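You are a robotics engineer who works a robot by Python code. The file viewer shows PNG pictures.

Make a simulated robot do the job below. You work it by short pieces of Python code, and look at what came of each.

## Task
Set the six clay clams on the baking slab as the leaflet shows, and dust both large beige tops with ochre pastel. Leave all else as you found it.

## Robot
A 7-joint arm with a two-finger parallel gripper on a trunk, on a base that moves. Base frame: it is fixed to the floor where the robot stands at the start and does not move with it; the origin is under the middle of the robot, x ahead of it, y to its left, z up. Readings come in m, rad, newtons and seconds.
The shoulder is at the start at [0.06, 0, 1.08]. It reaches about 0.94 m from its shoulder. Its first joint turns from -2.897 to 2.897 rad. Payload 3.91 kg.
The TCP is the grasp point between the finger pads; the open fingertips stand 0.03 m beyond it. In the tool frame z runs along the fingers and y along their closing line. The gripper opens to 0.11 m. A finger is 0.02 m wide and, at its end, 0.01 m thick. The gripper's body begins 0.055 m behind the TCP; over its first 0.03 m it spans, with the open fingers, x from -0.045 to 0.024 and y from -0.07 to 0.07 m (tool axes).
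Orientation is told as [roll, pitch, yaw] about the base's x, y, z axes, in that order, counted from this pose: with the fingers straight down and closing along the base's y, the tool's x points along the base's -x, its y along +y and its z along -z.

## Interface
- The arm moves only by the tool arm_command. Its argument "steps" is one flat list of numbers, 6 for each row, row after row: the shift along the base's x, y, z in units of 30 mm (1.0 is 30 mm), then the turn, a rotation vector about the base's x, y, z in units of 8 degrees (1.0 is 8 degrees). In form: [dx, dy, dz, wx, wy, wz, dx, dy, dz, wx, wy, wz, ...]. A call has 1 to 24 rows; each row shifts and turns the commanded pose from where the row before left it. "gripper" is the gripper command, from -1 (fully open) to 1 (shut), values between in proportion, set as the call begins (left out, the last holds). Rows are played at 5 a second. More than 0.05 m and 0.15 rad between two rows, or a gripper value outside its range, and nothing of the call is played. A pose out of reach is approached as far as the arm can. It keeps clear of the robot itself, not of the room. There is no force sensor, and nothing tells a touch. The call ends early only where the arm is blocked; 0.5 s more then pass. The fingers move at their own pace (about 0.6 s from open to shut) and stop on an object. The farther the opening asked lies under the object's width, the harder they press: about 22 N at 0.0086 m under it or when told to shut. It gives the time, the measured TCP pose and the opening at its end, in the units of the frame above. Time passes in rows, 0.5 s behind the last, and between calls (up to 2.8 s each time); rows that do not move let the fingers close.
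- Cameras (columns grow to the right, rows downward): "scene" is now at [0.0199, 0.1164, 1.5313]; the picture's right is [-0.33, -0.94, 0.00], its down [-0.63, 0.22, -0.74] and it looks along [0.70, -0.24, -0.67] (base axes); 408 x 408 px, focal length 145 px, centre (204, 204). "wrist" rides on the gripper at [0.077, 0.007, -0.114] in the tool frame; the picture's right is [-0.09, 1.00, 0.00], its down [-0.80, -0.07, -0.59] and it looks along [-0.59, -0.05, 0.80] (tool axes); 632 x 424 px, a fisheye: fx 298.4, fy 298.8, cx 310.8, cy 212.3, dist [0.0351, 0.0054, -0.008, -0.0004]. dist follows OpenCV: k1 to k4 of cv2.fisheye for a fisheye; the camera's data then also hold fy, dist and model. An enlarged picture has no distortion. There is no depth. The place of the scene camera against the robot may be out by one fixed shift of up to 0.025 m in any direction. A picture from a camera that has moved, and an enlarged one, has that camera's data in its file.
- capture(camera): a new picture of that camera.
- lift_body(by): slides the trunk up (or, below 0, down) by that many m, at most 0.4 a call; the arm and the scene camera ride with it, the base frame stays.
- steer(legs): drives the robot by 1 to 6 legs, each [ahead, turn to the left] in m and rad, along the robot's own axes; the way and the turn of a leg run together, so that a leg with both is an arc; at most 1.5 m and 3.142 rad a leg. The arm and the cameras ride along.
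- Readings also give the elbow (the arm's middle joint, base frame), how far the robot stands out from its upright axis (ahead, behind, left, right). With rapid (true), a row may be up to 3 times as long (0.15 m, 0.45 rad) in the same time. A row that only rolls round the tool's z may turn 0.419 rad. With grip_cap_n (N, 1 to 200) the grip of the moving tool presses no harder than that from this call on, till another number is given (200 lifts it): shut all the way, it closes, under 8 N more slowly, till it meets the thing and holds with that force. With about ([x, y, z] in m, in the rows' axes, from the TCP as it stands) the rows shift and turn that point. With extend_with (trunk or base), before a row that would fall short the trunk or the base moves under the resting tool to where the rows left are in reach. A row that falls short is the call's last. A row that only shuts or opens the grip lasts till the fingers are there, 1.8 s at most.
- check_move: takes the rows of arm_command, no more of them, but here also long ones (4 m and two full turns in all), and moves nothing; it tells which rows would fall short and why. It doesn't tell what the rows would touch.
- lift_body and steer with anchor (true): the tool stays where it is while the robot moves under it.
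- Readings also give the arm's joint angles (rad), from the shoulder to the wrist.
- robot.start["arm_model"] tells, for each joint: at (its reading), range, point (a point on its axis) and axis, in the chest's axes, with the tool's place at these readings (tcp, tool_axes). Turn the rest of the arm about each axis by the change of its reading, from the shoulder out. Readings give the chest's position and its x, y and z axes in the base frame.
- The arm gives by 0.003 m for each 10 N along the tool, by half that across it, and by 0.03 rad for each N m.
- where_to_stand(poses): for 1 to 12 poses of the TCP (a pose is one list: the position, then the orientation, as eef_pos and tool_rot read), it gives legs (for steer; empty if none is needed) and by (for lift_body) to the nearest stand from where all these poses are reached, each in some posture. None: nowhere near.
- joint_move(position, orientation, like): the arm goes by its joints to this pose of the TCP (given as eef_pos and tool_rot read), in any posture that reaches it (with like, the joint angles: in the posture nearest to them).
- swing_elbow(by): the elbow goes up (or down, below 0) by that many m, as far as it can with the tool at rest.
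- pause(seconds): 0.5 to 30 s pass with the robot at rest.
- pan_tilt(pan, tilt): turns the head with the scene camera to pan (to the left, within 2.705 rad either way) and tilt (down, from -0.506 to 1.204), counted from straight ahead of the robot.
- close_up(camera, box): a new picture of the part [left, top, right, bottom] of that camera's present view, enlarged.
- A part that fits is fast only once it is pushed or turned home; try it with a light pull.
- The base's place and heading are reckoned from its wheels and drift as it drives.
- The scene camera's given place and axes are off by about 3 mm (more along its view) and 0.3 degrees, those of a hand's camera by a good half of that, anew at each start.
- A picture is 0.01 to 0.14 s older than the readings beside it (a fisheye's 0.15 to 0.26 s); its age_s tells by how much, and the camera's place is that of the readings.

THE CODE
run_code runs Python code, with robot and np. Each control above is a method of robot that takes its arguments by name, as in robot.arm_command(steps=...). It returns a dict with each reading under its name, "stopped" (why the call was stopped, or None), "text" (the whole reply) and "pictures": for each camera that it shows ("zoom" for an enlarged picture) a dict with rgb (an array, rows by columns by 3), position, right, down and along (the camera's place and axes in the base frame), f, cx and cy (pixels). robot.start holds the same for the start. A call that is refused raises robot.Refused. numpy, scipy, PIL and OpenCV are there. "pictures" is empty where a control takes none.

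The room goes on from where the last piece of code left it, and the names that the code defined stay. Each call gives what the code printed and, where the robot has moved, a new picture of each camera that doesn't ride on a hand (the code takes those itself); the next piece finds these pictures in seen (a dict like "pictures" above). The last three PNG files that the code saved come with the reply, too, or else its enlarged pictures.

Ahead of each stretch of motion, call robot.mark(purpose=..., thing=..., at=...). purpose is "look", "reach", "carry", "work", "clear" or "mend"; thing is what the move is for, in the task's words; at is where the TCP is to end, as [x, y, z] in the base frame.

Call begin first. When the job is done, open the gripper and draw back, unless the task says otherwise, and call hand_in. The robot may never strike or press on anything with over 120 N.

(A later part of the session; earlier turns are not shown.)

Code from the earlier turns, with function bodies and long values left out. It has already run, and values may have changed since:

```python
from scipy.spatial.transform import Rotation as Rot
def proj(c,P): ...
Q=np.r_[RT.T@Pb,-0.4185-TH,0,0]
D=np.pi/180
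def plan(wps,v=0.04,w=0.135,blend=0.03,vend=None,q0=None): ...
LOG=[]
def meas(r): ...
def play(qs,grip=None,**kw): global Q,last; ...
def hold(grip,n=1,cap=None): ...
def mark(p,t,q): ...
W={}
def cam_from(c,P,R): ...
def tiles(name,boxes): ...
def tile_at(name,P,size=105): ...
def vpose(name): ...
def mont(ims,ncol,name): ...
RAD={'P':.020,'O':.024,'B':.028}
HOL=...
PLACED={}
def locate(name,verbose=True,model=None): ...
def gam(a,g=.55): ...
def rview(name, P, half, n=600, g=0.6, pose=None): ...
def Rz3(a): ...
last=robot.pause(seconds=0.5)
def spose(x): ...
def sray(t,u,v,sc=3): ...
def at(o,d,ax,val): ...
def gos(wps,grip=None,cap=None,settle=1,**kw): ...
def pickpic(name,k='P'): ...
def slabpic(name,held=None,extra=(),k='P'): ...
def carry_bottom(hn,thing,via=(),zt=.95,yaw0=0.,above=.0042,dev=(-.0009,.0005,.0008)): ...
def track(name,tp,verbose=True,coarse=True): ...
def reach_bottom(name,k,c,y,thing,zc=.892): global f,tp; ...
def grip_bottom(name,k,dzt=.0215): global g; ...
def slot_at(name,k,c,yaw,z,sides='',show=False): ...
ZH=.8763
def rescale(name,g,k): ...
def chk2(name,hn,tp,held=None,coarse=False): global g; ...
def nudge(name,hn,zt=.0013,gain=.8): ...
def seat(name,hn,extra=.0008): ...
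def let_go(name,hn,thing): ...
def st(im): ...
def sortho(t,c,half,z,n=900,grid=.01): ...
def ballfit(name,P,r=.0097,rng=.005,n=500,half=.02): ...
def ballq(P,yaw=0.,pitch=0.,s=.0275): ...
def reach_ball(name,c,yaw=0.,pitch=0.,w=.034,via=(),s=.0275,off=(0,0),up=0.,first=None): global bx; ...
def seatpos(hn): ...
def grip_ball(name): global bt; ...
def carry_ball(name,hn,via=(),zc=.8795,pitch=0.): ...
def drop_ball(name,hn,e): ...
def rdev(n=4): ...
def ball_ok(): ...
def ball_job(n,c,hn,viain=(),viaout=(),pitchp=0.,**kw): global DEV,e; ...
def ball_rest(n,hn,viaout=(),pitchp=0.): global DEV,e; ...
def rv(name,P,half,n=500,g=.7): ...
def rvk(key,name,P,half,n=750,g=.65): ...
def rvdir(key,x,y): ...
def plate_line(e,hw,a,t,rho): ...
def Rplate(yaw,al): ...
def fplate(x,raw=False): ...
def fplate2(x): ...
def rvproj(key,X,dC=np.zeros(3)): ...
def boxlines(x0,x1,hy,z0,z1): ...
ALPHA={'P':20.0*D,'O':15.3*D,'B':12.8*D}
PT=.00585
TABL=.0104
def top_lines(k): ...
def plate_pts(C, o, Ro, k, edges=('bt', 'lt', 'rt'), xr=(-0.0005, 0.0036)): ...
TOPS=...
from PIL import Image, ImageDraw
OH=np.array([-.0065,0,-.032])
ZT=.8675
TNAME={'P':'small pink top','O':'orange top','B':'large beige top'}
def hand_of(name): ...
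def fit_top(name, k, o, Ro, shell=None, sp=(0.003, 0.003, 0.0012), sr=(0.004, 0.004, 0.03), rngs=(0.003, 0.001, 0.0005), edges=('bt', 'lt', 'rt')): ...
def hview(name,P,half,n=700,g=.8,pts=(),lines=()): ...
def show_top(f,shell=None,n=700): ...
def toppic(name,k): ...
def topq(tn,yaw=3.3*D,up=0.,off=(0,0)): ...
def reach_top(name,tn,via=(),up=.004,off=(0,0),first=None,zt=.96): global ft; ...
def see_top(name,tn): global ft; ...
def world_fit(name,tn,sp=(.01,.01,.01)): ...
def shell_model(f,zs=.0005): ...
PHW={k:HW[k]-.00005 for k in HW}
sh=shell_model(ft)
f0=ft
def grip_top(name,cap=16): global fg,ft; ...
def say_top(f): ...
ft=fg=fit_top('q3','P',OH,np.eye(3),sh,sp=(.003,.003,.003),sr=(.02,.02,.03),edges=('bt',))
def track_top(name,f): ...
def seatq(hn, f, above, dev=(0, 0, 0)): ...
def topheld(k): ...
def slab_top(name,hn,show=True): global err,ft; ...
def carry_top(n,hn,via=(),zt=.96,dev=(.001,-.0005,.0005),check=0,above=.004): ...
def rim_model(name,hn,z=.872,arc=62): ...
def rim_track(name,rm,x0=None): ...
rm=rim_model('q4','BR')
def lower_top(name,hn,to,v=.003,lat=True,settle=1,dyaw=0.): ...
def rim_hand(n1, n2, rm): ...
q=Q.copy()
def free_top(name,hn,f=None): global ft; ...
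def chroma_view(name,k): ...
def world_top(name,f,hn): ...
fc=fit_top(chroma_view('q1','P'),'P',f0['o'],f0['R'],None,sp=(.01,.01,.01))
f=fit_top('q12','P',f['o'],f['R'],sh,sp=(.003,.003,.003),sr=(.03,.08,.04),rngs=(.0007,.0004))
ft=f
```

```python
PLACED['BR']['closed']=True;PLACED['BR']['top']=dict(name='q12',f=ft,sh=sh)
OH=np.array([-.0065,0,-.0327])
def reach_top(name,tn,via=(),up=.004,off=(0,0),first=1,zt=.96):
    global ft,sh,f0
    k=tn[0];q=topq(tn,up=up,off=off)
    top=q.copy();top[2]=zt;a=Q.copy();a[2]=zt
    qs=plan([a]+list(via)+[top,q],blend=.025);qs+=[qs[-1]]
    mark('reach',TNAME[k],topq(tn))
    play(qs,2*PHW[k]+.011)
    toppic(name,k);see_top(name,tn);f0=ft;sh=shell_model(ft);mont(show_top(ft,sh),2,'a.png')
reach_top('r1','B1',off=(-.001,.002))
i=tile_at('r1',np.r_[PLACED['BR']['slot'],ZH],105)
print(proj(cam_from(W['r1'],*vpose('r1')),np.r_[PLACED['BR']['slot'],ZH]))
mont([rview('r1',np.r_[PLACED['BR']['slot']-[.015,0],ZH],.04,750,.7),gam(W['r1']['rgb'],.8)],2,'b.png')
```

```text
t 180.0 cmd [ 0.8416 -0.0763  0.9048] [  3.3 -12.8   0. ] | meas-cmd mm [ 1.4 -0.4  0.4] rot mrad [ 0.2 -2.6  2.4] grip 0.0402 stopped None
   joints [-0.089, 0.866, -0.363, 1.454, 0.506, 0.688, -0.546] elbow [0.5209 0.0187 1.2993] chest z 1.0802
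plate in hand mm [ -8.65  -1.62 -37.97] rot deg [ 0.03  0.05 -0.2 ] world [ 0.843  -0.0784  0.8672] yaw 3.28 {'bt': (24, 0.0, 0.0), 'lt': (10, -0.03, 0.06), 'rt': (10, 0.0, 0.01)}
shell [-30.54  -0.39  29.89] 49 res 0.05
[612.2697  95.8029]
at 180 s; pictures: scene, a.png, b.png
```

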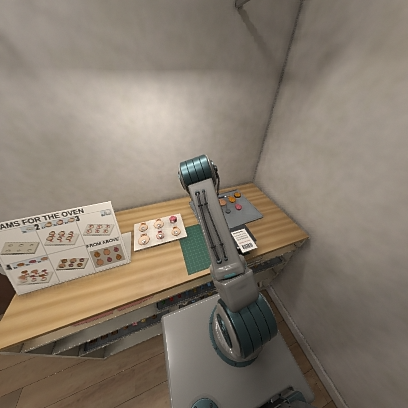

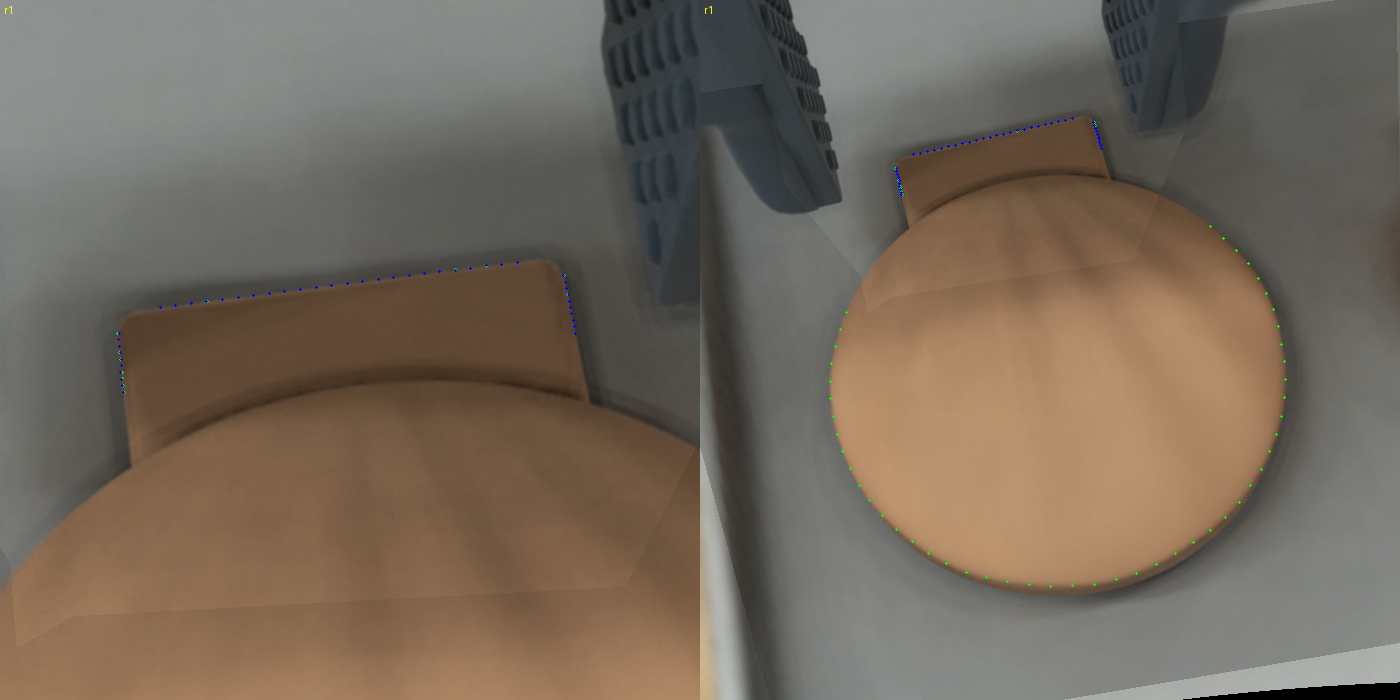

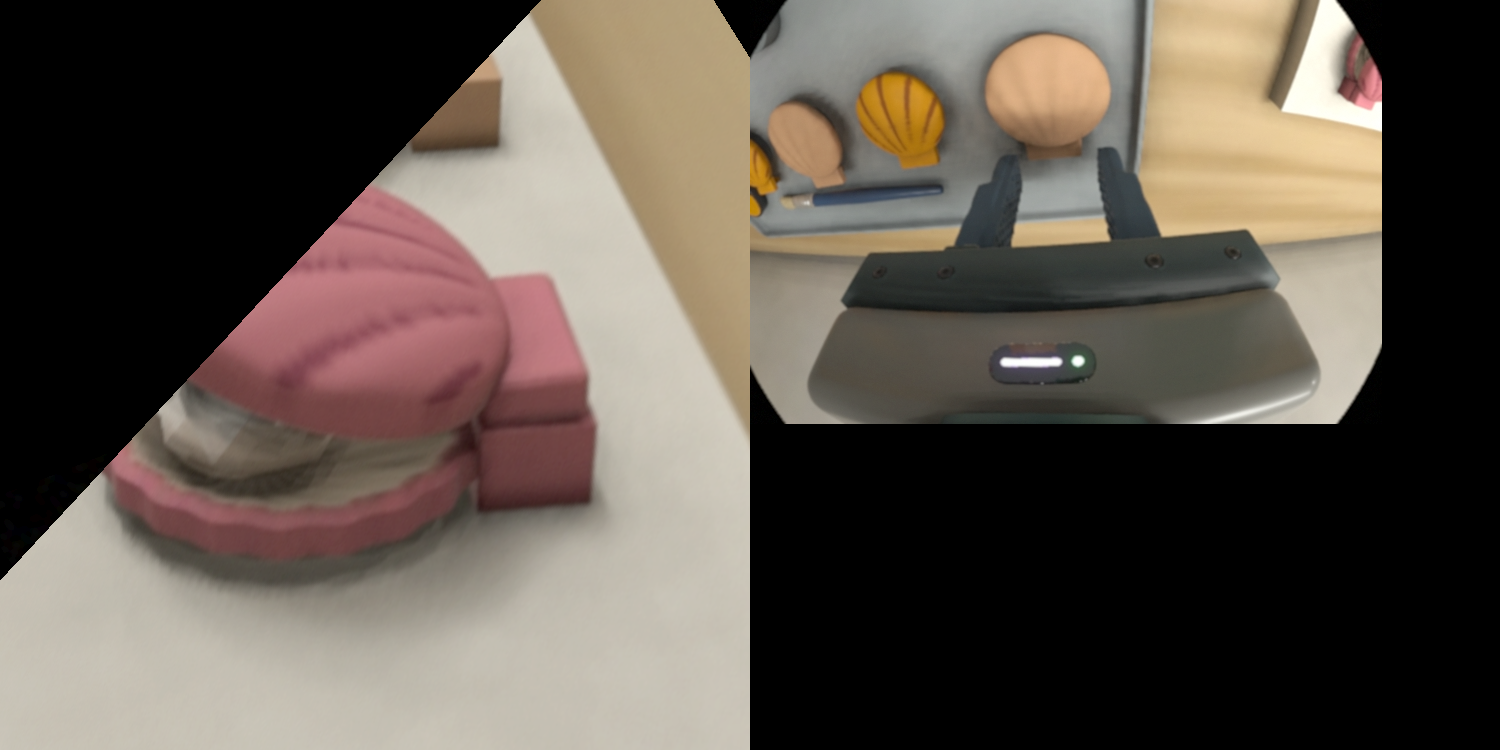

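```python
P_=np.r_[PLACED['BR']['slot']+[.0005,-.0104],ZH]
i=tile_at('r1',P_,60)
im=rvk('J','r1',P_,.012,750,.8);d=ImageDraw.Draw(im)
for z in(ZH,ZH-.01,ZH-.011,ZH+PT):
    p=rvproj('J',np.array([[P_[0]-.007,P_[1],z],[P_[0]+.009,P_[1],z]]));d.line([tuple(p[0]),tuple(p[0]+(p[1]-p[0])*.08)],fill=(0,255,0));d.line([tuple(p[1]),tuple(p[1]+(p[0]-p[1])*.08)],fill=(0,255,0))
mont([im,hview(chroma_view('r1','B'),OH+[-.025,0,0],.045,750)],2,'a.png')
fc=fit_top(chroma_view('r1','B'),'B',f0['o'],f0['R'],None,sp=(.01,.01,.01));say_top(fc)
fc=fit_top('r1','B',f0['o'],f0['R'],None,sp=(.01,.01,.01));say_top(fc)
```

```text
_c plate in hand mm [ -8.62  -1.62 -38.27] rot deg [0.02 0.05 0.25] {'bt': (24, -0.0, 0.01), 'lt': (10, -0.02, 0.04), 'rt': (10, -0.01, 0.05)}
r1 plate in hand mm [ -8.64  -1.62 -37.99] rot deg [ 0.02  0.05 -0.21] {'bt': (24, 0.0, 0.0), 'lt': (10, -0.02, 0.06), 'rt': (10, 0.01, 0.01)}
at 180 s; pictures: a.png
```

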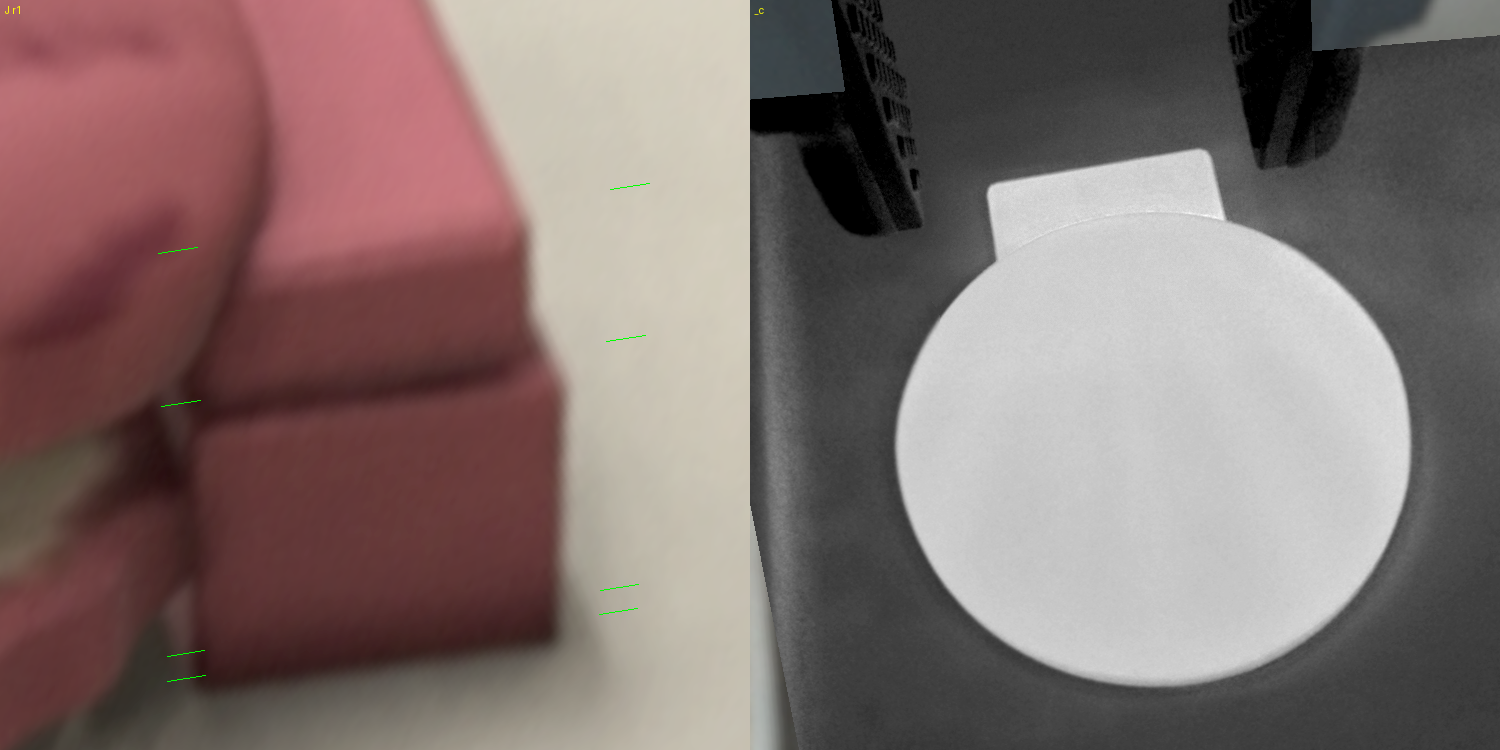

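```python
def cfit(name,k,o,Ro,shell=None,**kw):
    f=fit_top(chroma_view(name,k),k,o,Ro,shell,**kw);f['name']=name;return f
def cshell(f):
    g_=dict(f);g_['name']=chroma_view(f['name'],f['k']);return shell_model(g_)
def track_top(name,f):
    return cfit(name,f['k'],f['o'],f['R'],sh,sp=(.002,.0005,.002),sr=(.01,.05,.01),rngs=(.0012,.0006,.0004),edges=('bt',))
def grip_top(name,cap=16):
    global ft,fg
    k=ft['k'];T,H=hand_of(ft['name']);q=Q.copy();q[:3]+=H@(ft['o']-OH)
    dy=np.arctan2(ft['R'][1,0],ft['R'][0,0])
    if abs(dy)>.7*D: q[3]+=dy
    gos([q],v=.005,settle=0)
    hold(0,1,cap=cap)
    toppic(name,k);ft=fg=cfit(name,k,OH,np.eye(3),sh,sp=(.003,.003,.003),sr=(.02,.02,.03),edges=('bt',));say_top(ft)
    mont(show_top(ft,sh),2,'b.png')
    return np.abs(ft['o']-OH).max()<.002 and Rot.from_matrix(ft['R']).magnitude()<2*D and abs(last['grip_width']-2*PHW[k])<.002
f0=ft=cfit('r1','B',f0['o'],f0['R'],sp=(.003,.003,.001));sh=cshell(ft)
if grip_top('r2'):
    PLACED['BM']['skip']=True
    carry_top('r3','BM',check=1,dev=(.001,-.0005,-.0005))
```

```text
shell [-31.21  -0.16  30.14] 49 res 0.20
t 180.9 cmd [ 0.8408 -0.0779  0.899 ] [  3.3 -12.8   0. ] | meas-cmd mm [ 1.3 -2.2 -0.5] rot mrad [ 1.  -0.5  2.6] grip 0.0402 stopped None
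   joints [-0.082, 0.876, -0.356, 1.459, 0.51, 0.674, -0.553] elbow [0.5258 0.0129 1.295 ] chest z 1.0802
t 181.8 cmd [ 0.8408 -0.0779  0.899 ] [  3.3 -12.8   0. ] | meas-cmd mm [ 2.  -1.6 -0.1] rot mrad [ 1.  -0.5  2.6] grip 0.0283 stopped None
   joints [-0.08, 0.876, -0.356, 1.457, 0.508, 0.675, -0.555] elbow [0.5251 0.0164 1.2957] chest z 1.0802
r2 plate in hand mm [ -6.37   0.16 -30.98] rot deg [ 0.14  0.55 -0.92] {'bt': (24, -0.01, 0.01), 'sh': (49, 0.01, 0.05)}
t 182.5 cmd [ 0.8408 -0.0779  0.917 ] [  3.3 -12.8   0. ] | meas-cmd mm [ 1.6 -2.3 -1.1] rot mrad [ 1.  -0.5  2.6] grip 0.0283 stopped None
   joints [-0.087, 0.846, -0.367, 1.457, 0.496, 0.703, -0.543] elbow [0.5155 0.0152 1.305 ] chest z 1.0802
r3l plate in hand mm [ -6.36   0.11 -31.09] rot deg [ 0.03  0.67 -1.03] {'bt': (24, -0.01, 0.01), 'sh': (49, 0.01, 0.04)}
t 185.1 cmd [0.8015 0.1907 0.9222] [ 0.9 -0.5 -0.1] | meas-cmd mm [ 2. -3. -2.] rot mrad [2.5 1.6 0.1] grip 0.0283 stopped None
   joints [-0.553, 0.908, -0.433, 1.319, 0.4, 0.991, 0.04] elbow [0.4893 0.156  1.2873] chest z 1.0787
r3 dev [ 0.65 -0.4  -1.42  0.7  -1.47  3.13] read [ 1.9 -2.5 -1.3  0.6  1.4  0.7] sd [0.09 0.17 0.06] res mm 0.071 {'edge': 70, 'sFR': 25, 'sBL': 13}
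r3 plate in hand mm [ -6.14   0.13 -31.44] rot deg [-0.1   0.09 -0.9 ] {'bt': (24, -0.0, 0.01), 'sh': (49, 0.0, 0.04)}
   tab tip - slot mm [0.04 0.04] plate above block 13.01 rot deg [-0.2  -0.54  0.19]
at 185 s; pictures: scene, b.png, a.png
```

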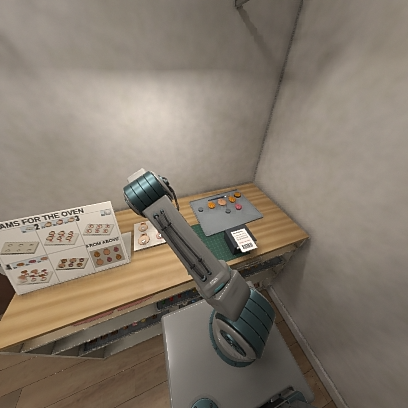

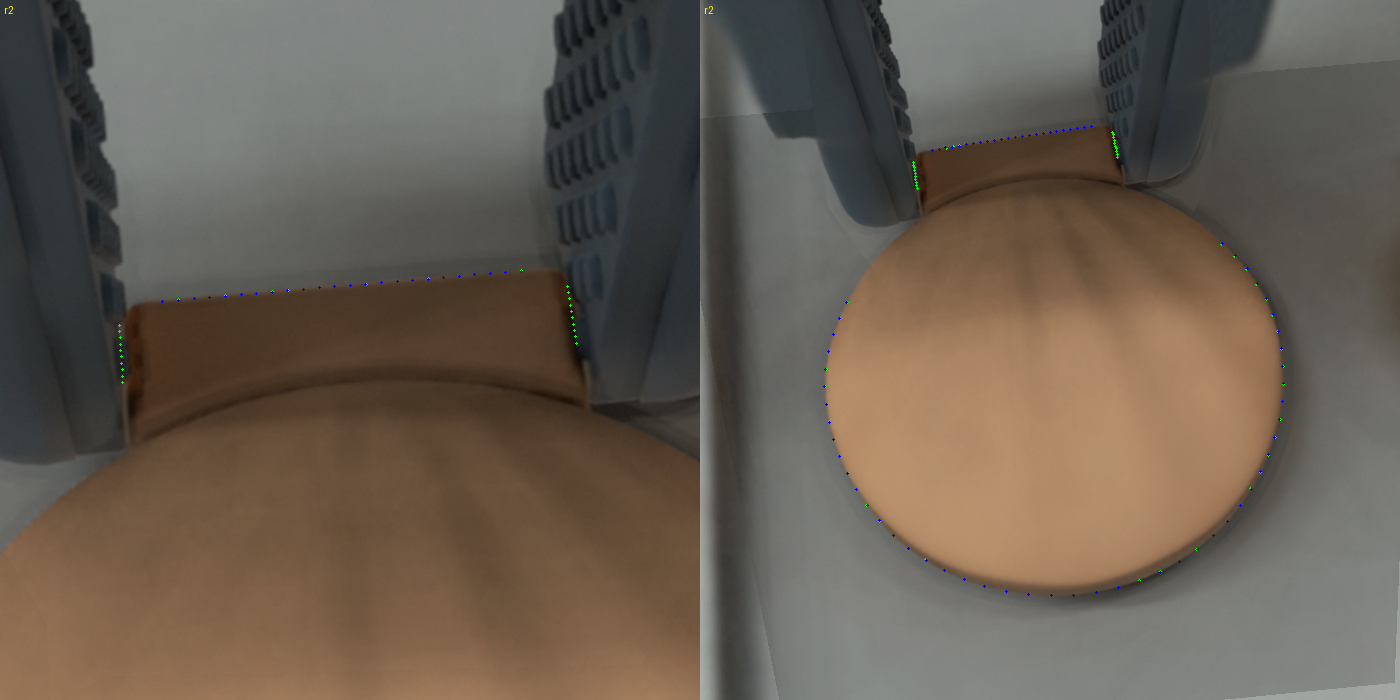

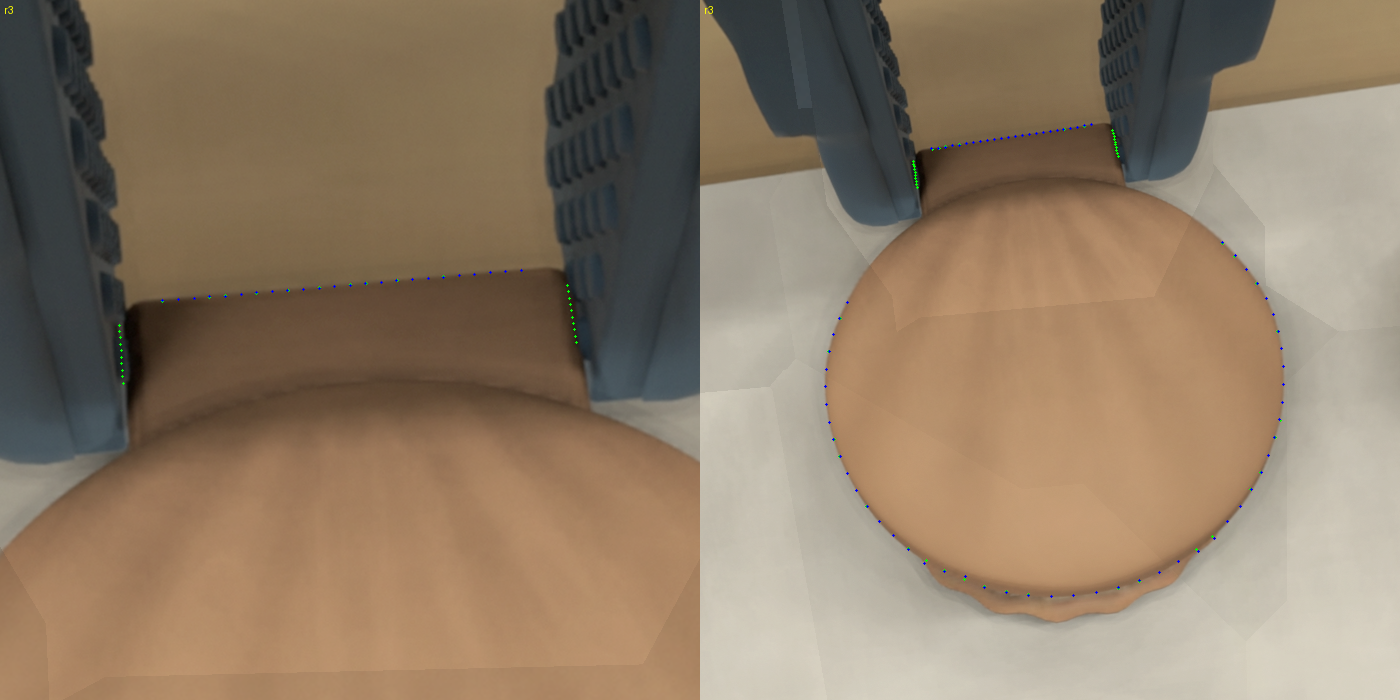

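```python
def insert_top(n,hn,gain=.6,press=.0028):
    k=HOL[hn][2];z0=W[list(W)[-2] if list(W)[-1]=='_c' else list(W)[-1]]['dev'][2] if False else None
    dz=devz
    q=Q.copy();q[:2]-=gain*err[:2];wps=[]
    zc=lambda to:Q[2]-(err[2]-to)-(.0005-dz)      # commanded height for a plate height, when going down
    if np.abs(gain*err[:2]).max()>.0003:
        q1=q.copy();q1[2]=min(Q[2],zc(TABL+.001));wps.append(q1)
    q[2]=zc(TABL-.003);wps.append(q)
    gos(wps,v=.003,blend=.0005,settle=1);slab_top(n+'a',hn)
    if err[2]>TABL-.0017 or np.abs(err[:2]).max()>.0014: print('STOP');return False
    mark('work',TNAME[k],Q[:3]-[0,0,err[2]])
    q=Q.copy();q[:2]-=err[:2]*.5;q[2]-=err[2]+press
    gos([q],v=.0035,settle=1);slab_top(n+'b',hn)
    return err[2]<.001
devz=W['r3']['dev'][2]
print(insert_top('r4','BM'))
```

```text
t 186.1 cmd [0.8015 0.1907 0.9147] [ 0.9 -0.5 -0.1] | meas-cmd mm [ 1.6 -1.9 -1.5] rot mrad [2.5 3.6 1.1] grip 0.0283 stopped None
   joints [-0.55, 0.92, -0.428, 1.316, 0.403, 0.983, 0.04] elbow [0.4921 0.157  1.282 ] chest z 1.0787
r4a dev [ 1.3  -0.27  0.49  1.03 -2.09  3.51] read [ 2.3 -1.8 -0.7  1.3  3.2  2.4] sd [0.09 0.16 0.06] res mm 0.084 {'edge': 68, 'sFR': 24, 'sBL': 13}
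r4a plate in hand mm [ -6.12   0.07 -31.39] rot deg [-0.03  0.06 -1.02] {'bt': (24, -0.0, 0.01), 'sh': (48, 0.0, 0.04)}
   tab tip - slot mm [0.72 0.11] plate above block 7.45 rot deg [-0.1  -0.61  0.09]
t 187.4 cmd [0.8011 0.1906 0.9045] [ 0.9 -0.5 -0.1] | meas-cmd mm [ 1.7 -2.3  2.8] rot mrad [3.5 3.6 1.1] grip 0.0283 stopped None
   joints [-0.546, 0.93, -0.422, 1.319, 0.407, 0.97, 0.037] elbow [0.4934 0.1571 1.2776] chest z 1.0788
r4b dev [ 1.6  -0.5   3.28  2.7  -2.    3.78] read [ 2.1 -2.3  3.   2.3  2.9  1.7] sd [0.08 0.15 0.05] res mm 0.083 {'edge': 66, 'sFR': 26, 'sBL': 11}
r4b plate in hand mm [ -6.13   0.07 -31.32] rot deg [-0.03 -0.   -1.  ] {'bt': (24, 0.0, 0.01), 'sh': (46, 0.01, 0.03)}
   tab tip - slot mm [ 0.65 -0.1 ] plate above block 0.05 rot deg [-0.01 -0.67  0.13]
True
at 187 s; pictures: scene, a.png
```

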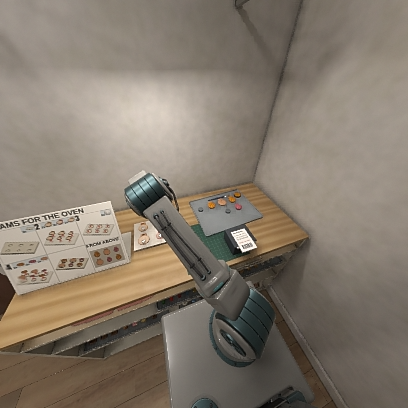

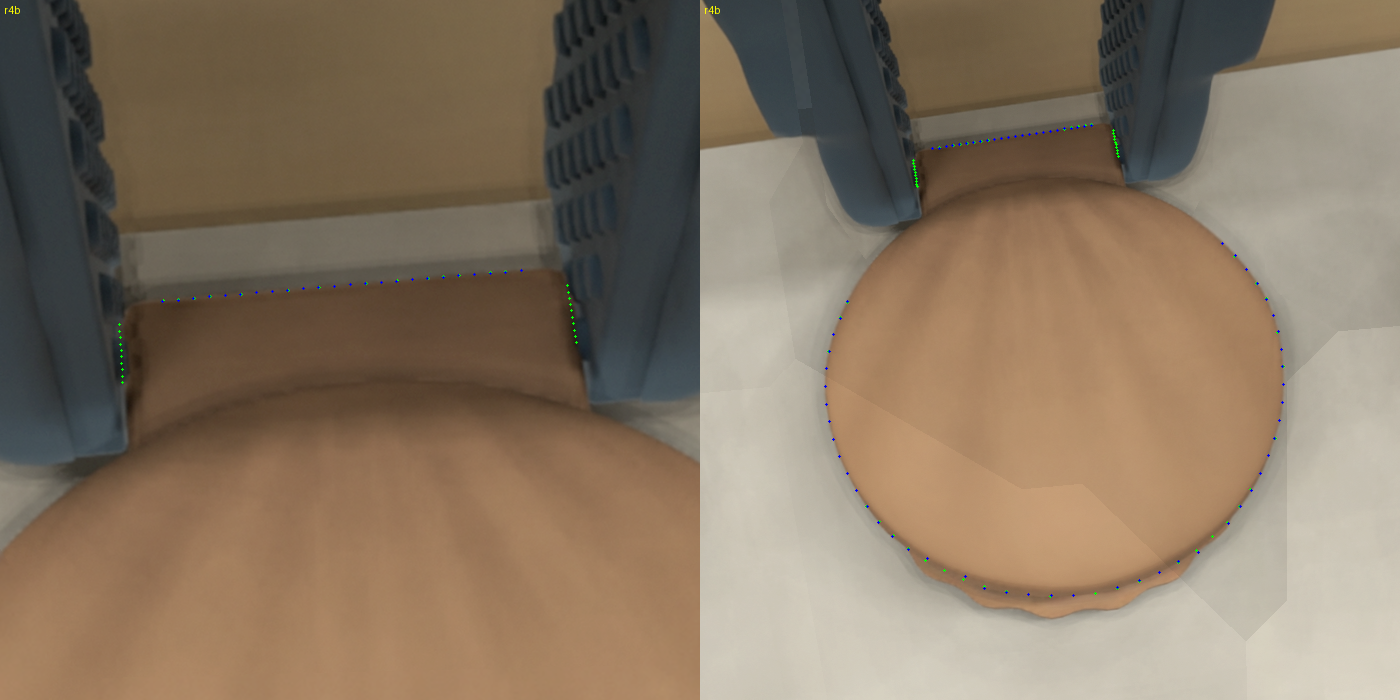

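```python
def free_top(name,hn,f=None):
    global ft
    k=HOL[hn][2];f=f or ft;toppic(name,k);W[name]['held']=topheld(k)
    tiles(name,[[x,y,x+130,y+125] for y in(0,115) for x in(20,135,365,480)]+[[250,0,380,125]])
    locate(name);ft=cfit(name,k,f['o'],f['R'],sh,sp=(.003,.003,.003),sr=(.03,.08,.04),rngs=(.002,.0008,.0004));say_top(ft)
    o,Rw=world_top(name,ft,hn);mont(show_top(ft,sh),2,'c.png');return o,Rw
def release_top(name,hn,prev):
    k=HOL[hn][2];q=Q.copy();q[2]+=max(0,W[prev]['dev'][2]-.0012)
    mark('clear',TNAME[k],[Q[0],Q[1],.96])
    play([Q.copy(),q]);hold(2*PHW[k]+.008,1)
    o,Rw=free_top(name,hn);PLACED[hn]['closed']=True;PLACED[hn]['top']=dict(name=name,f=ft,sh=sh,o=o,Rw=Rw)
    return abs(o[2]-ZH)<.0015 and Rot.from_matrix(Rw).magnitude()<4*D
def reach_top(name,tn,via=(),up=.004,off=(0,0),zt=.96):
    global ft,sh,f0
    k=tn[0];q=topq(tn,up=up,off=off)
    top=q.copy();top[2]=zt;a=Q.copy();a[2]=zt
    qs=plan([a]+list(via)+[top,q],blend=.025);qs+=[qs[-1]]
    mark('reach',TNAME[k],topq(tn))
    play(qs,2*PHW[k]+.011)
    toppic(name,k);T,H=hand_of(name);o=H.T@(np.r_[TOPS[tn],ZT]-T);Ro=H.T@Rplate(3.3*D,ALPHA[k])
    f0=ft=cfit(name,k,o,Ro,sp=(.003,.003,.0006));say_top(ft);print('   world',(T+H@ft['o']).round(4));sh=cshell(ft);mont(show_top(ft,sh),2,'a.png')
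OH=np.array([-.0062,0,-.0337])
if release_top('r5','BM','r4b'):
    reach_top('s1','O1',off=(-.001,.001),up=.003)
```

```text
t 187.8 cmd [0.8011 0.1906 0.9065] [ 0.9 -0.5 -0.1] | meas-cmd mm [ 1.8 -2.2  0.8] rot mrad [2.5 3.6 1.1] grip 0.0283 stopped None
   joints [-0.546, 0.929, -0.422, 1.319, 0.405, 0.97, 0.037] elbow [0.4934 0.1571 1.2776] chest z 1.0787
t 188.6 cmd [0.8011 0.1906 0.9065] [ 0.9 -0.5 -0.1] | meas-cmd mm [ 2.9 -2.8 -0.2] rot mrad [2.5 3.6 1.1] grip 0.0372 stopped None
   joints [-0.546, 0.93, -0.422, 1.319, 0.405, 0.969, 0.037] elbow [0.4934 0.1571 1.2776] chest z 1.0787
r5 dev [ 1.58 -0.23 -0.03  2.32 -1.1   3.78] read [ 2.4 -2.8 -0.   1.2  2.8  1.1] sd [0.08 0.15 0.05] res mm 0.068 {'edge': 61, 'sFR': 24, 'sBL': 11}
r5 plate in hand mm [ -6.03  -0.34 -29.9 ] rot deg [ 0.15 -0.8  -1.16] {'bt': (24, -0.0, 0.01), 'lt': (10, -0.03, 0.03), 'rt': (10, -0.05, 0.05), 'sh': (47, 0.01, 0.03)}
   root - slot mm [ 0.57 -0.24] plate above block 0.24 rot deg [ 0.16 -1.41 -0.03] lip z 0.8886 tips above block -0.99
t 191.9 cmd [ 0.8401 -0.1547  0.9046] [  3.3 -15.3   0. ] | meas-cmd mm [ 2.7 -3.4  3.1] rot mrad [ 2.7  3.2 -0.8] grip 0.0356 stopped None
   joints [0.082, 0.878, -0.312, 1.419, 0.529, 0.677, -0.695] elbow [ 0.521  -0.0353  1.2931] chest z 1.0804
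s1 plate in hand mm [ -7.36   1.17 -39.02] rot deg [-0.1  -0.17  0.28] {'bt': (24, 0.0, 0.0), 'lt': (10, -0.03, 0.03), 'rt': (10, -0.03, 0.03)}
   world [ 0.8448 -0.1563  0.8671]
shell [-27.73  -0.25  26.03] 41 res 0.24
at 192 s; pictures: scene, c.png, a.png
```

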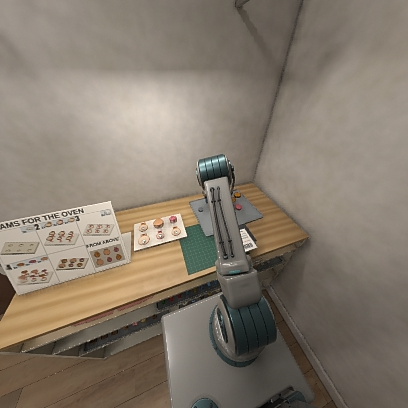

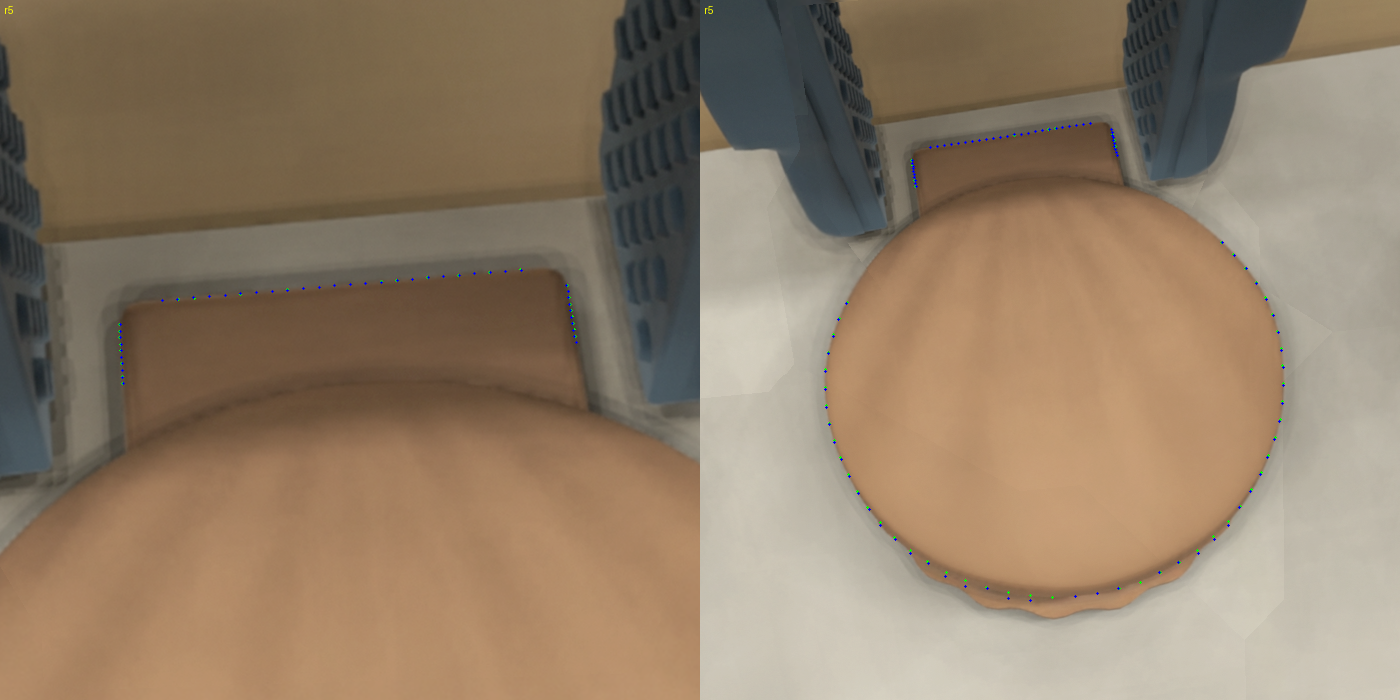

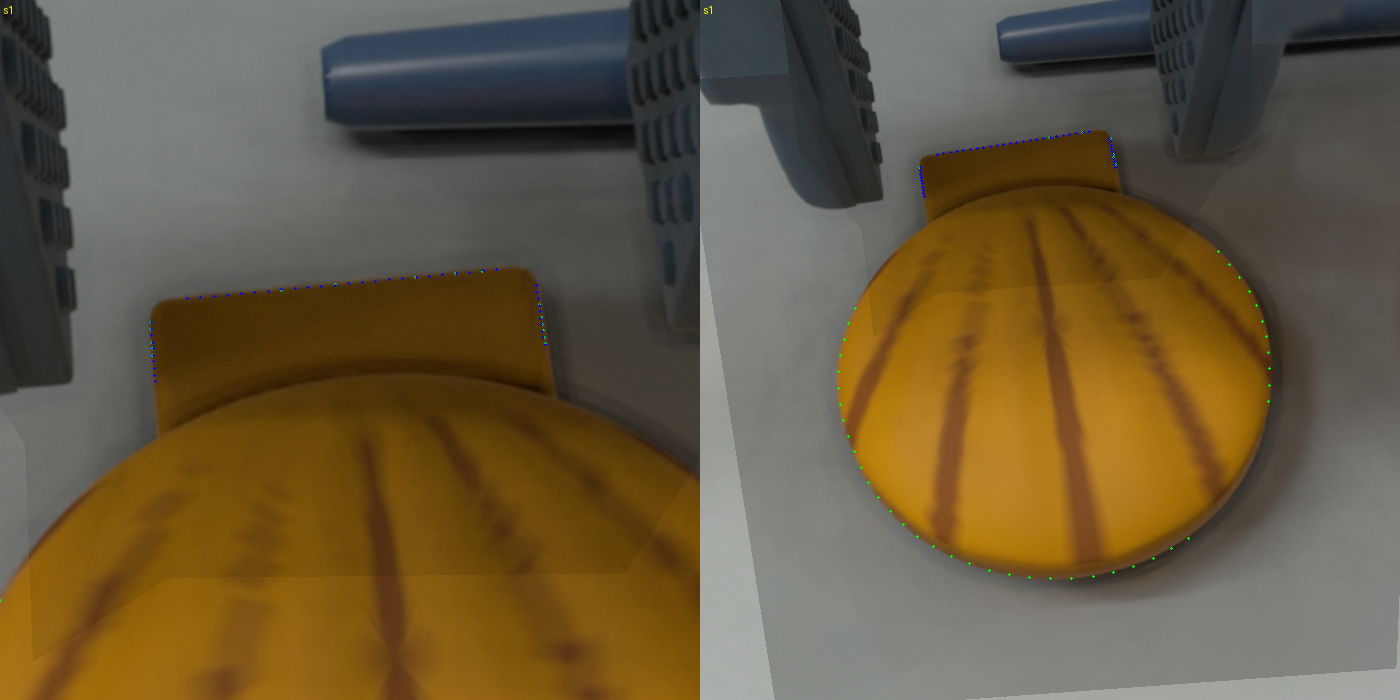

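```python
def grip_top(name,cap=16):
    global ft,fg
    k=ft['k'];T,H=hand_of(ft['name']);q=Q.copy();q[:3]+=H@(ft['o']-OH);q[2]+=.6*W[ft['name']]['dev'][2]
    dy=np.arctan2(ft['R'][1,0],ft['R'][0,0])
    if abs(dy)>.7*D: q[3]+=dy
    gos([q],v=.005,settle=1)
    toppic(name+'p',k);T,H=hand_of(name+'p');f=cfit(name+'p',k,OH,ft['R'],sh,sp=(.003,.003,.003),sr=(.004,.004,.01));say_top(f)
    if abs(f['o'][2]-OH[2])>.0016 or np.abs(f['o']-OH)[:2].max()>.002: ft=f;print('STOP before closing');mont(show_top(ft,sh),2,'b.png');return False
    return close_top(name,f,cap)
def close_top(name,f,cap=16):
    global ft,fg
    k=f['k'];hold(0,1,cap=cap)
    toppic(name,k);ft=fg=cfit(name,k,f['o']*[1,0,1],np.eye(3),sh,sp=(.001,.001,.001),sr=(.02,.02,.03),edges=('bt',));say_top(ft)
    mont(show_top(ft,sh),2,'b.png')
    return np.abs(ft['o']-OH).max()<.0025 and Rot.from_matrix(ft['R']).magnitude()<2*D and abs(last['grip_width']-2*PHW[k])<.002
if grip_top('s2',cap=20):
    PLACED['BL']['skip']=True
    carry_top('s3','BL',via=[[.80,.18,.96,0,0]],dev=(.001,-.0005,-.001))
```

```text
t 192.8 cmd [ 0.8403 -0.1535  0.9004] [  3.3 -15.3   0. ] | meas-cmd mm [ 1.9 -2.3 -0.5] rot mrad [ 2.7  3.2 -0.8] grip 0.0356 stopped None
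   joints [0.082, 0.885, -0.309, 1.424, 0.532, 0.665, -0.696] elbow [ 0.5221 -0.0323  1.2915] chest z 1.0804
s2p plate in hand mm [ -6.98  -0.84 -33.79] rot deg [-0.14 -0.03  0.45] {'bt': (24, -0.01, 0.01), 'lt': (10, -0.06, 0.06), 'rt': (10, -0.06, 0.06), 'sh': (41, 0.02, 0.03)}
t 193.3 cmd [ 0.8403 -0.1535  0.9004] [  3.3 -15.3   0. ] | meas-cmd mm [ 2.  -2.2 -0.4] rot mrad [ 2.7  3.2 -0.8] grip 0.0242 stopped None
   joints [0.08, 0.885, -0.309, 1.424, 0.532, 0.665, -0.696] elbow [ 0.5221 -0.0323  1.2915] chest z 1.0804
s2 plate in hand mm [ -7.    -0.48 -33.06] rot deg [-0.35  1.11  1.9 ] {'bt': (24, -0.01, 0.01), 'sh': (41, 0.01, 0.03)}
at 193 s; pictures: scene, b.png
```

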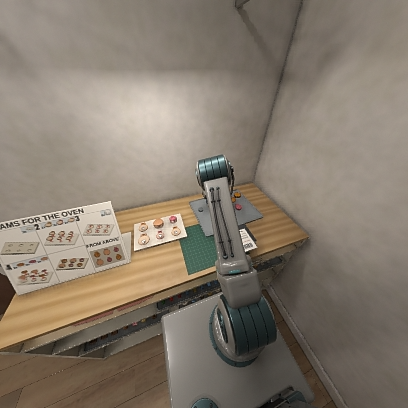

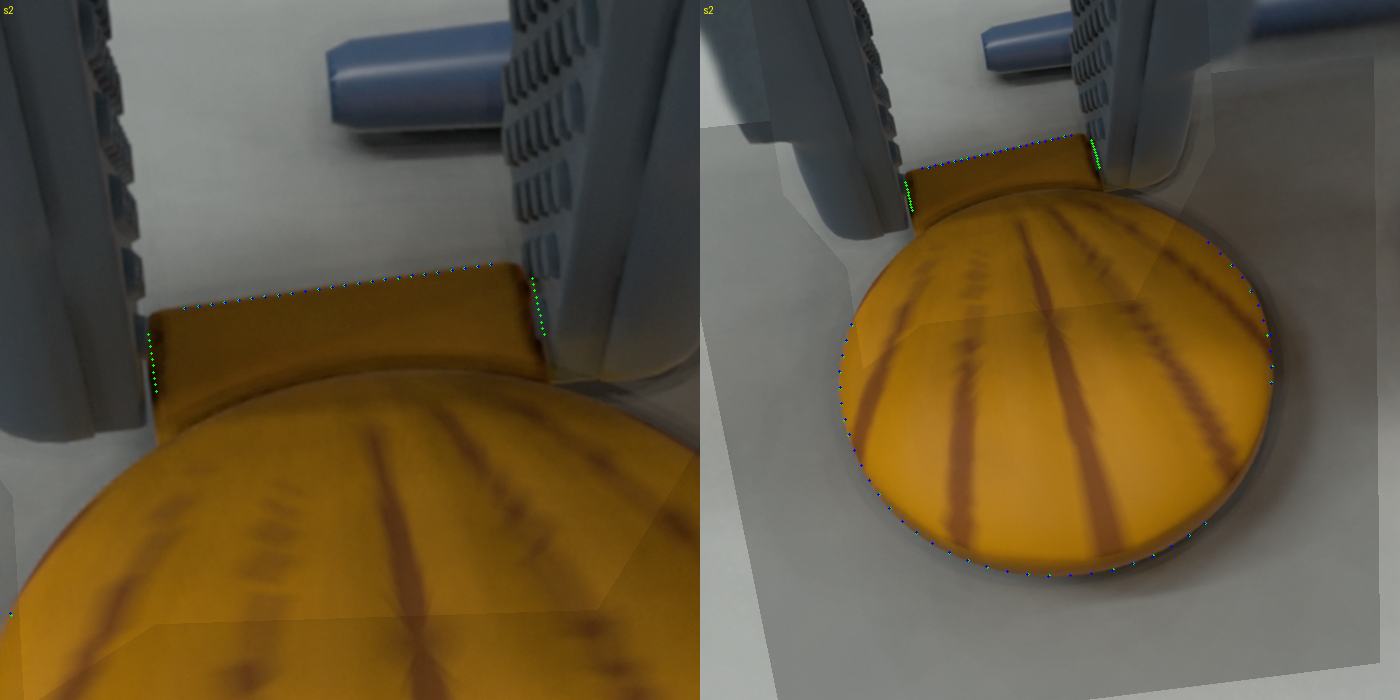

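```python
def carry_top(n,hn,via=(),zt=.96,dev=(.001,-.0005,-.0005),check=0,above=.0035):
    global fg
    k=HOL[hn][2];mark('carry',TNAME[k],seatq(hn,fg,0));PLACED[hn]['skip']=True
    a=Q.copy();a[2]=zt
    if check:
        q=Q.copy();q[2]+=.02;play([Q.copy(),q]);toppic(n+'l',k);f=cfit(n+'l',k,fg['o'],fg['R'],sh,sp=(.001,.001,.001),sr=(.02,.03,.03),edges=('bt',),rngs=(.002,.0008,.0004));say_top(f)
        if np.linalg.norm(f['o']-fg['o'])>.0015 or Rot.from_matrix(f['R']).magnitude()>3*D:
            mont(show_top(f,sh),2,'a.png');print('STOP');return False
        fg=f
    q=seatq(hn,fg,TABL+above,dev);b=q.copy();b[2]=zt
    qs=plan([a]+list(via)+[b,q],blend=.03);qs+=[qs[-1]]*2
    play(qs);slab_top(n,hn);return True
carry_top('s3','BL',via=[[.80,.18,.96,0,0]],dev=(.001,-.0005,-.001),check=1)
gam(W['s3']['rgb'],.8).resize((1264,848),Image.LANCZOS).save('b.png')
```

```text
t 194.0 cmd [ 0.8403 -0.1535  0.9204] [  3.3 -15.3   0. ] | meas-cmd mm [ 1.9 -2.6 -1.4] rot mrad [ 2.6  5.2 -0.8] grip 0.0242 stopped None
   joints [0.073, 0.857, -0.321, 1.417, 0.517, 0.702, -0.679] elbow [ 0.5186 -0.0312  1.3024] chest z 1.0804
s3l plate in hand mm [ -7.01  -0.48 -33.06] rot deg [-0.58  1.17  1.97] {'bt': (24, -0.0, 0.01), 'sh': (41, 0.0, 0.03)}
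t 197.3 cmd [0.7995 0.276  0.9244] [-1.4 -1.2  0.6] | meas-cmd mm [ 1.  -2.1 -0.6] rot mrad [-2.5  0.3  5.7] grip 0.0242 stopped None
   joints [-0.654, 0.974, -0.431, 1.173, 0.41, 1.052, 0.22] elbow [0.4847 0.1911 1.2635] chest z 1.0804
s3 dev [ 0.99  1.66  0.57 -1.09 -2.77  9.34] read [ 1.  -1.2  0.1 -2.5  0.6  7.8] sd [0.13 0.09 0.13] res mm 0.086 {'edge': 48, 'sFR': 28, 'sFM': 28}
s3 plate in hand mm [ -6.88  -0.5  -33.33] rot deg [-0.68  1.3   1.83] {'bt': (24, -0.0, 0.01), 'sh': (39, 0.0, 0.04)}
   tab tip - slot mm [0.22 2.01] plate above block 15.20 rot deg [-0.16 -0.03  0.39]
at 197 s; pictures: scene, a.png, b.png
```

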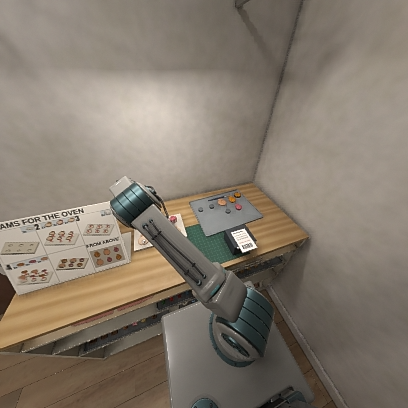

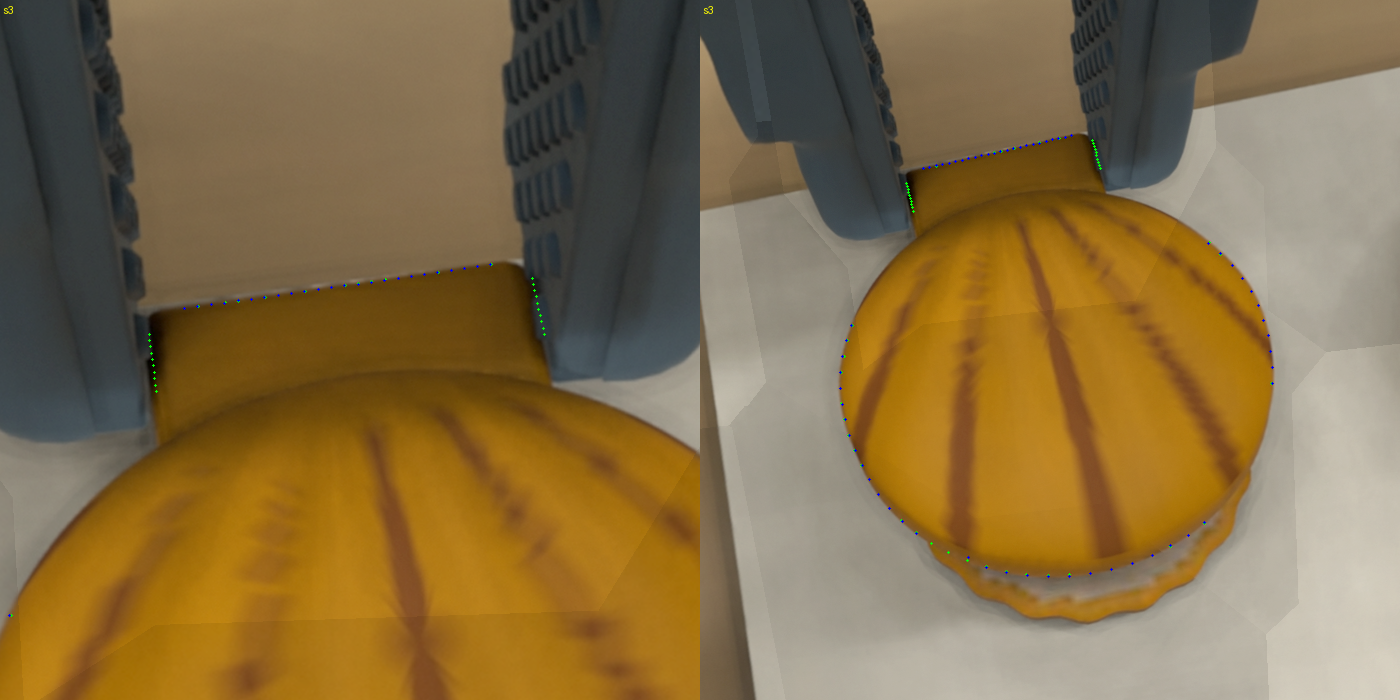

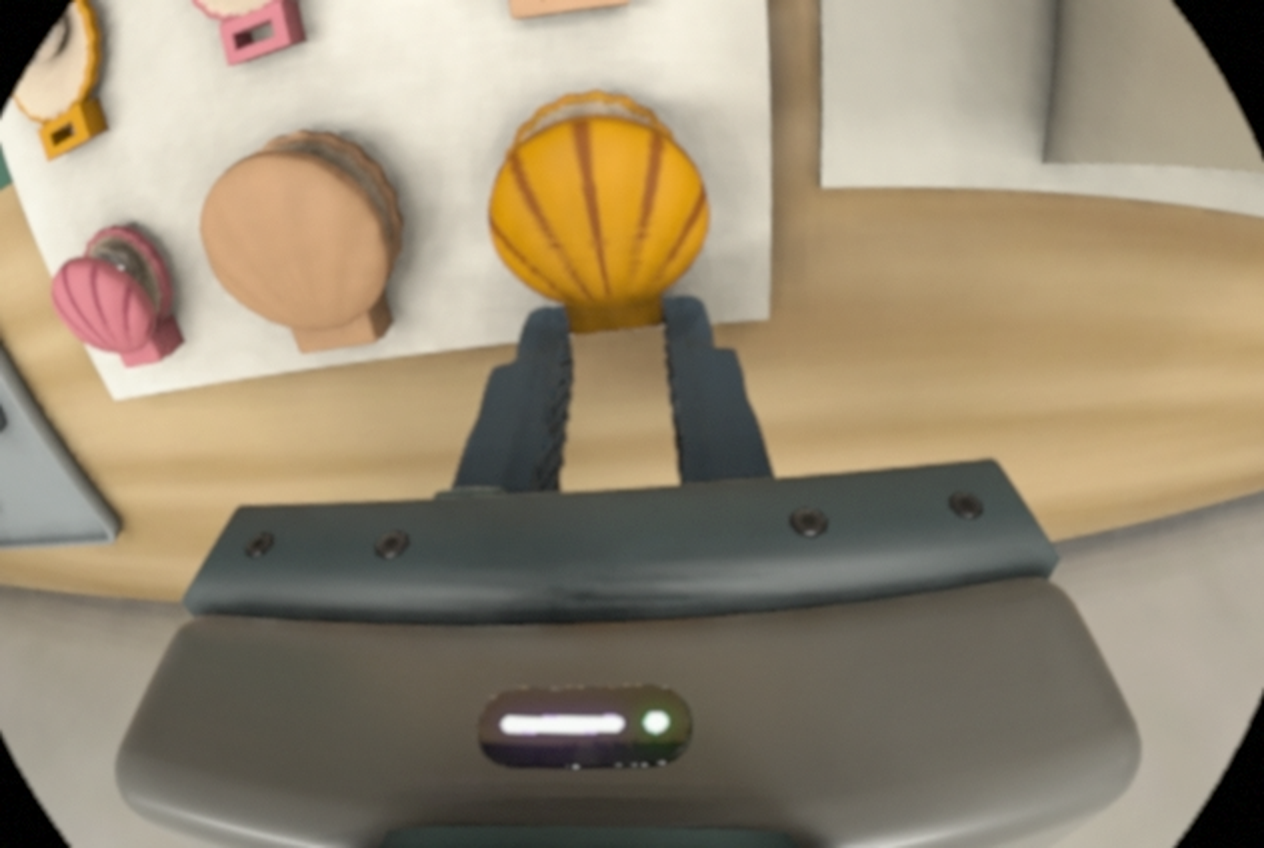

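```python
rm=rim_model('s3','BL',arc=45)
def centre_top(name,hn,prev,gain=.85,to=.0012):
    q=Q.copy();q[:2]-=gain*err[:2];q[2]-=max(0,err[2]-TABL-to+(.0005-W[prev]['dev'][2]))
    gos([q],v=.003,settle=1);slab_top(name,hn)
centre_top('s4','BL','s3')
if np.abs(err[:2]).max()<.0011:
    devz=W['s4']['dev'][2];print(insert_top('s5','BL',press=.008));rim_track('s5b',rm)
```

```text
t 198.2 cmd [0.7993 0.2743 0.9209] [-1.4 -1.2  0.6] | meas-cmd mm [ 0.9 -1.6 -0.6] rot mrad [-0.5  0.3  5.8] grip 0.0242 stopped None
   joints [-0.653, 0.976, -0.429, 1.183, 0.41, 1.042, 0.215] elbow [0.4847 0.1911 1.2635] chest z 1.0803
s4 dev [ 0.35  0.98  0.89 -0.11 -3.52  9.8 ] read [ 1.1 -1.1  0.3 -1.9 -0.3  6.7] sd [0.13 0.09 0.13] res mm 0.089 {'edge': 47, 'sFR': 28, 'sFM': 28}
s4 plate in hand mm [ -6.9   -0.53 -33.25] rot deg [-0.61  1.12  1.76] {'bt': (24, -0.0, 0.01), 'sh': (39, 0.01, 0.05)}
   tab tip - slot mm [-0.56 -0.35] plate above block 12.06 rot deg [-0.04 -0.25  0.35]
t 199.1 cmd [0.7996 0.2745 0.9166] [-1.4 -1.2  0.6] | meas-cmd mm [ 0.9 -2.1  1.1] rot mrad [-0.5  0.3  5.8] grip 0.0242 stopped None
   joints [-0.649, 0.984, -0.426, 1.176, 0.412, 1.038, 0.215] elbow [0.4864 0.1884 1.2616] chest z 1.0803
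s5a dev [ 1.41  0.92  1.12 -0.26 -2.99  9.64] read [ 1.6 -1.4  1.  -1.   0.9  7.4] sd [0.13 0.08 0.12] res mm 0.088 {'edge': 47, 'sFR': 28, 'sFM': 28}
s5a plate in hand mm [ -6.91  -0.51 -33.23] rot deg [-0.65  1.13  1.79] {'bt': (24, -0.0, 0.01), 'sh': (37, 0.01, 0.05)}
   tab tip - slot mm [ 0.8  -0.19] plate above block 8.04 rot deg [-0.09 -0.21  0.38]
t 200.6 cmd [0.7992 0.2746 0.9006] [-1.4 -1.2  0.6] | meas-cmd mm [ 3.  -0.9  7.7] rot mrad [ 0.5 -2.8  8.8] grip 0.0242 stopped None
   joints [-0.646, 0.998, -0.421, 1.175, 0.414, 1.025, 0.213] elbow [0.4872 0.1945 1.256 ] chest z 1.0798
s5b dev [ 1.69  0.64  8.44 -0.42 -6.14 11.53] read [ 2.8 -1.   8.2  0.1 -3.3  9.3] sd [0.11 0.08 0.12] res mm 0.044 {'edge': 44, 'sFR': 8, 'sFM': 28}
s5b plate in hand mm [ -7.07  -0.34 -32.93] rot deg [-1.13  2.32  1.68] {'bt': (24, -0.0, 0.01), 'sh': (38, 0.01, 0.07)}
   tab tip - slot mm [ 0.44 -0.32] plate above block -0.40 rot deg [-0.56  0.8   0.37]
True
   bottom front rim moved mm [-0.02 -0.04  0.83] n 86 res 0.056
at 201 s; pictures: scene, a.png
```

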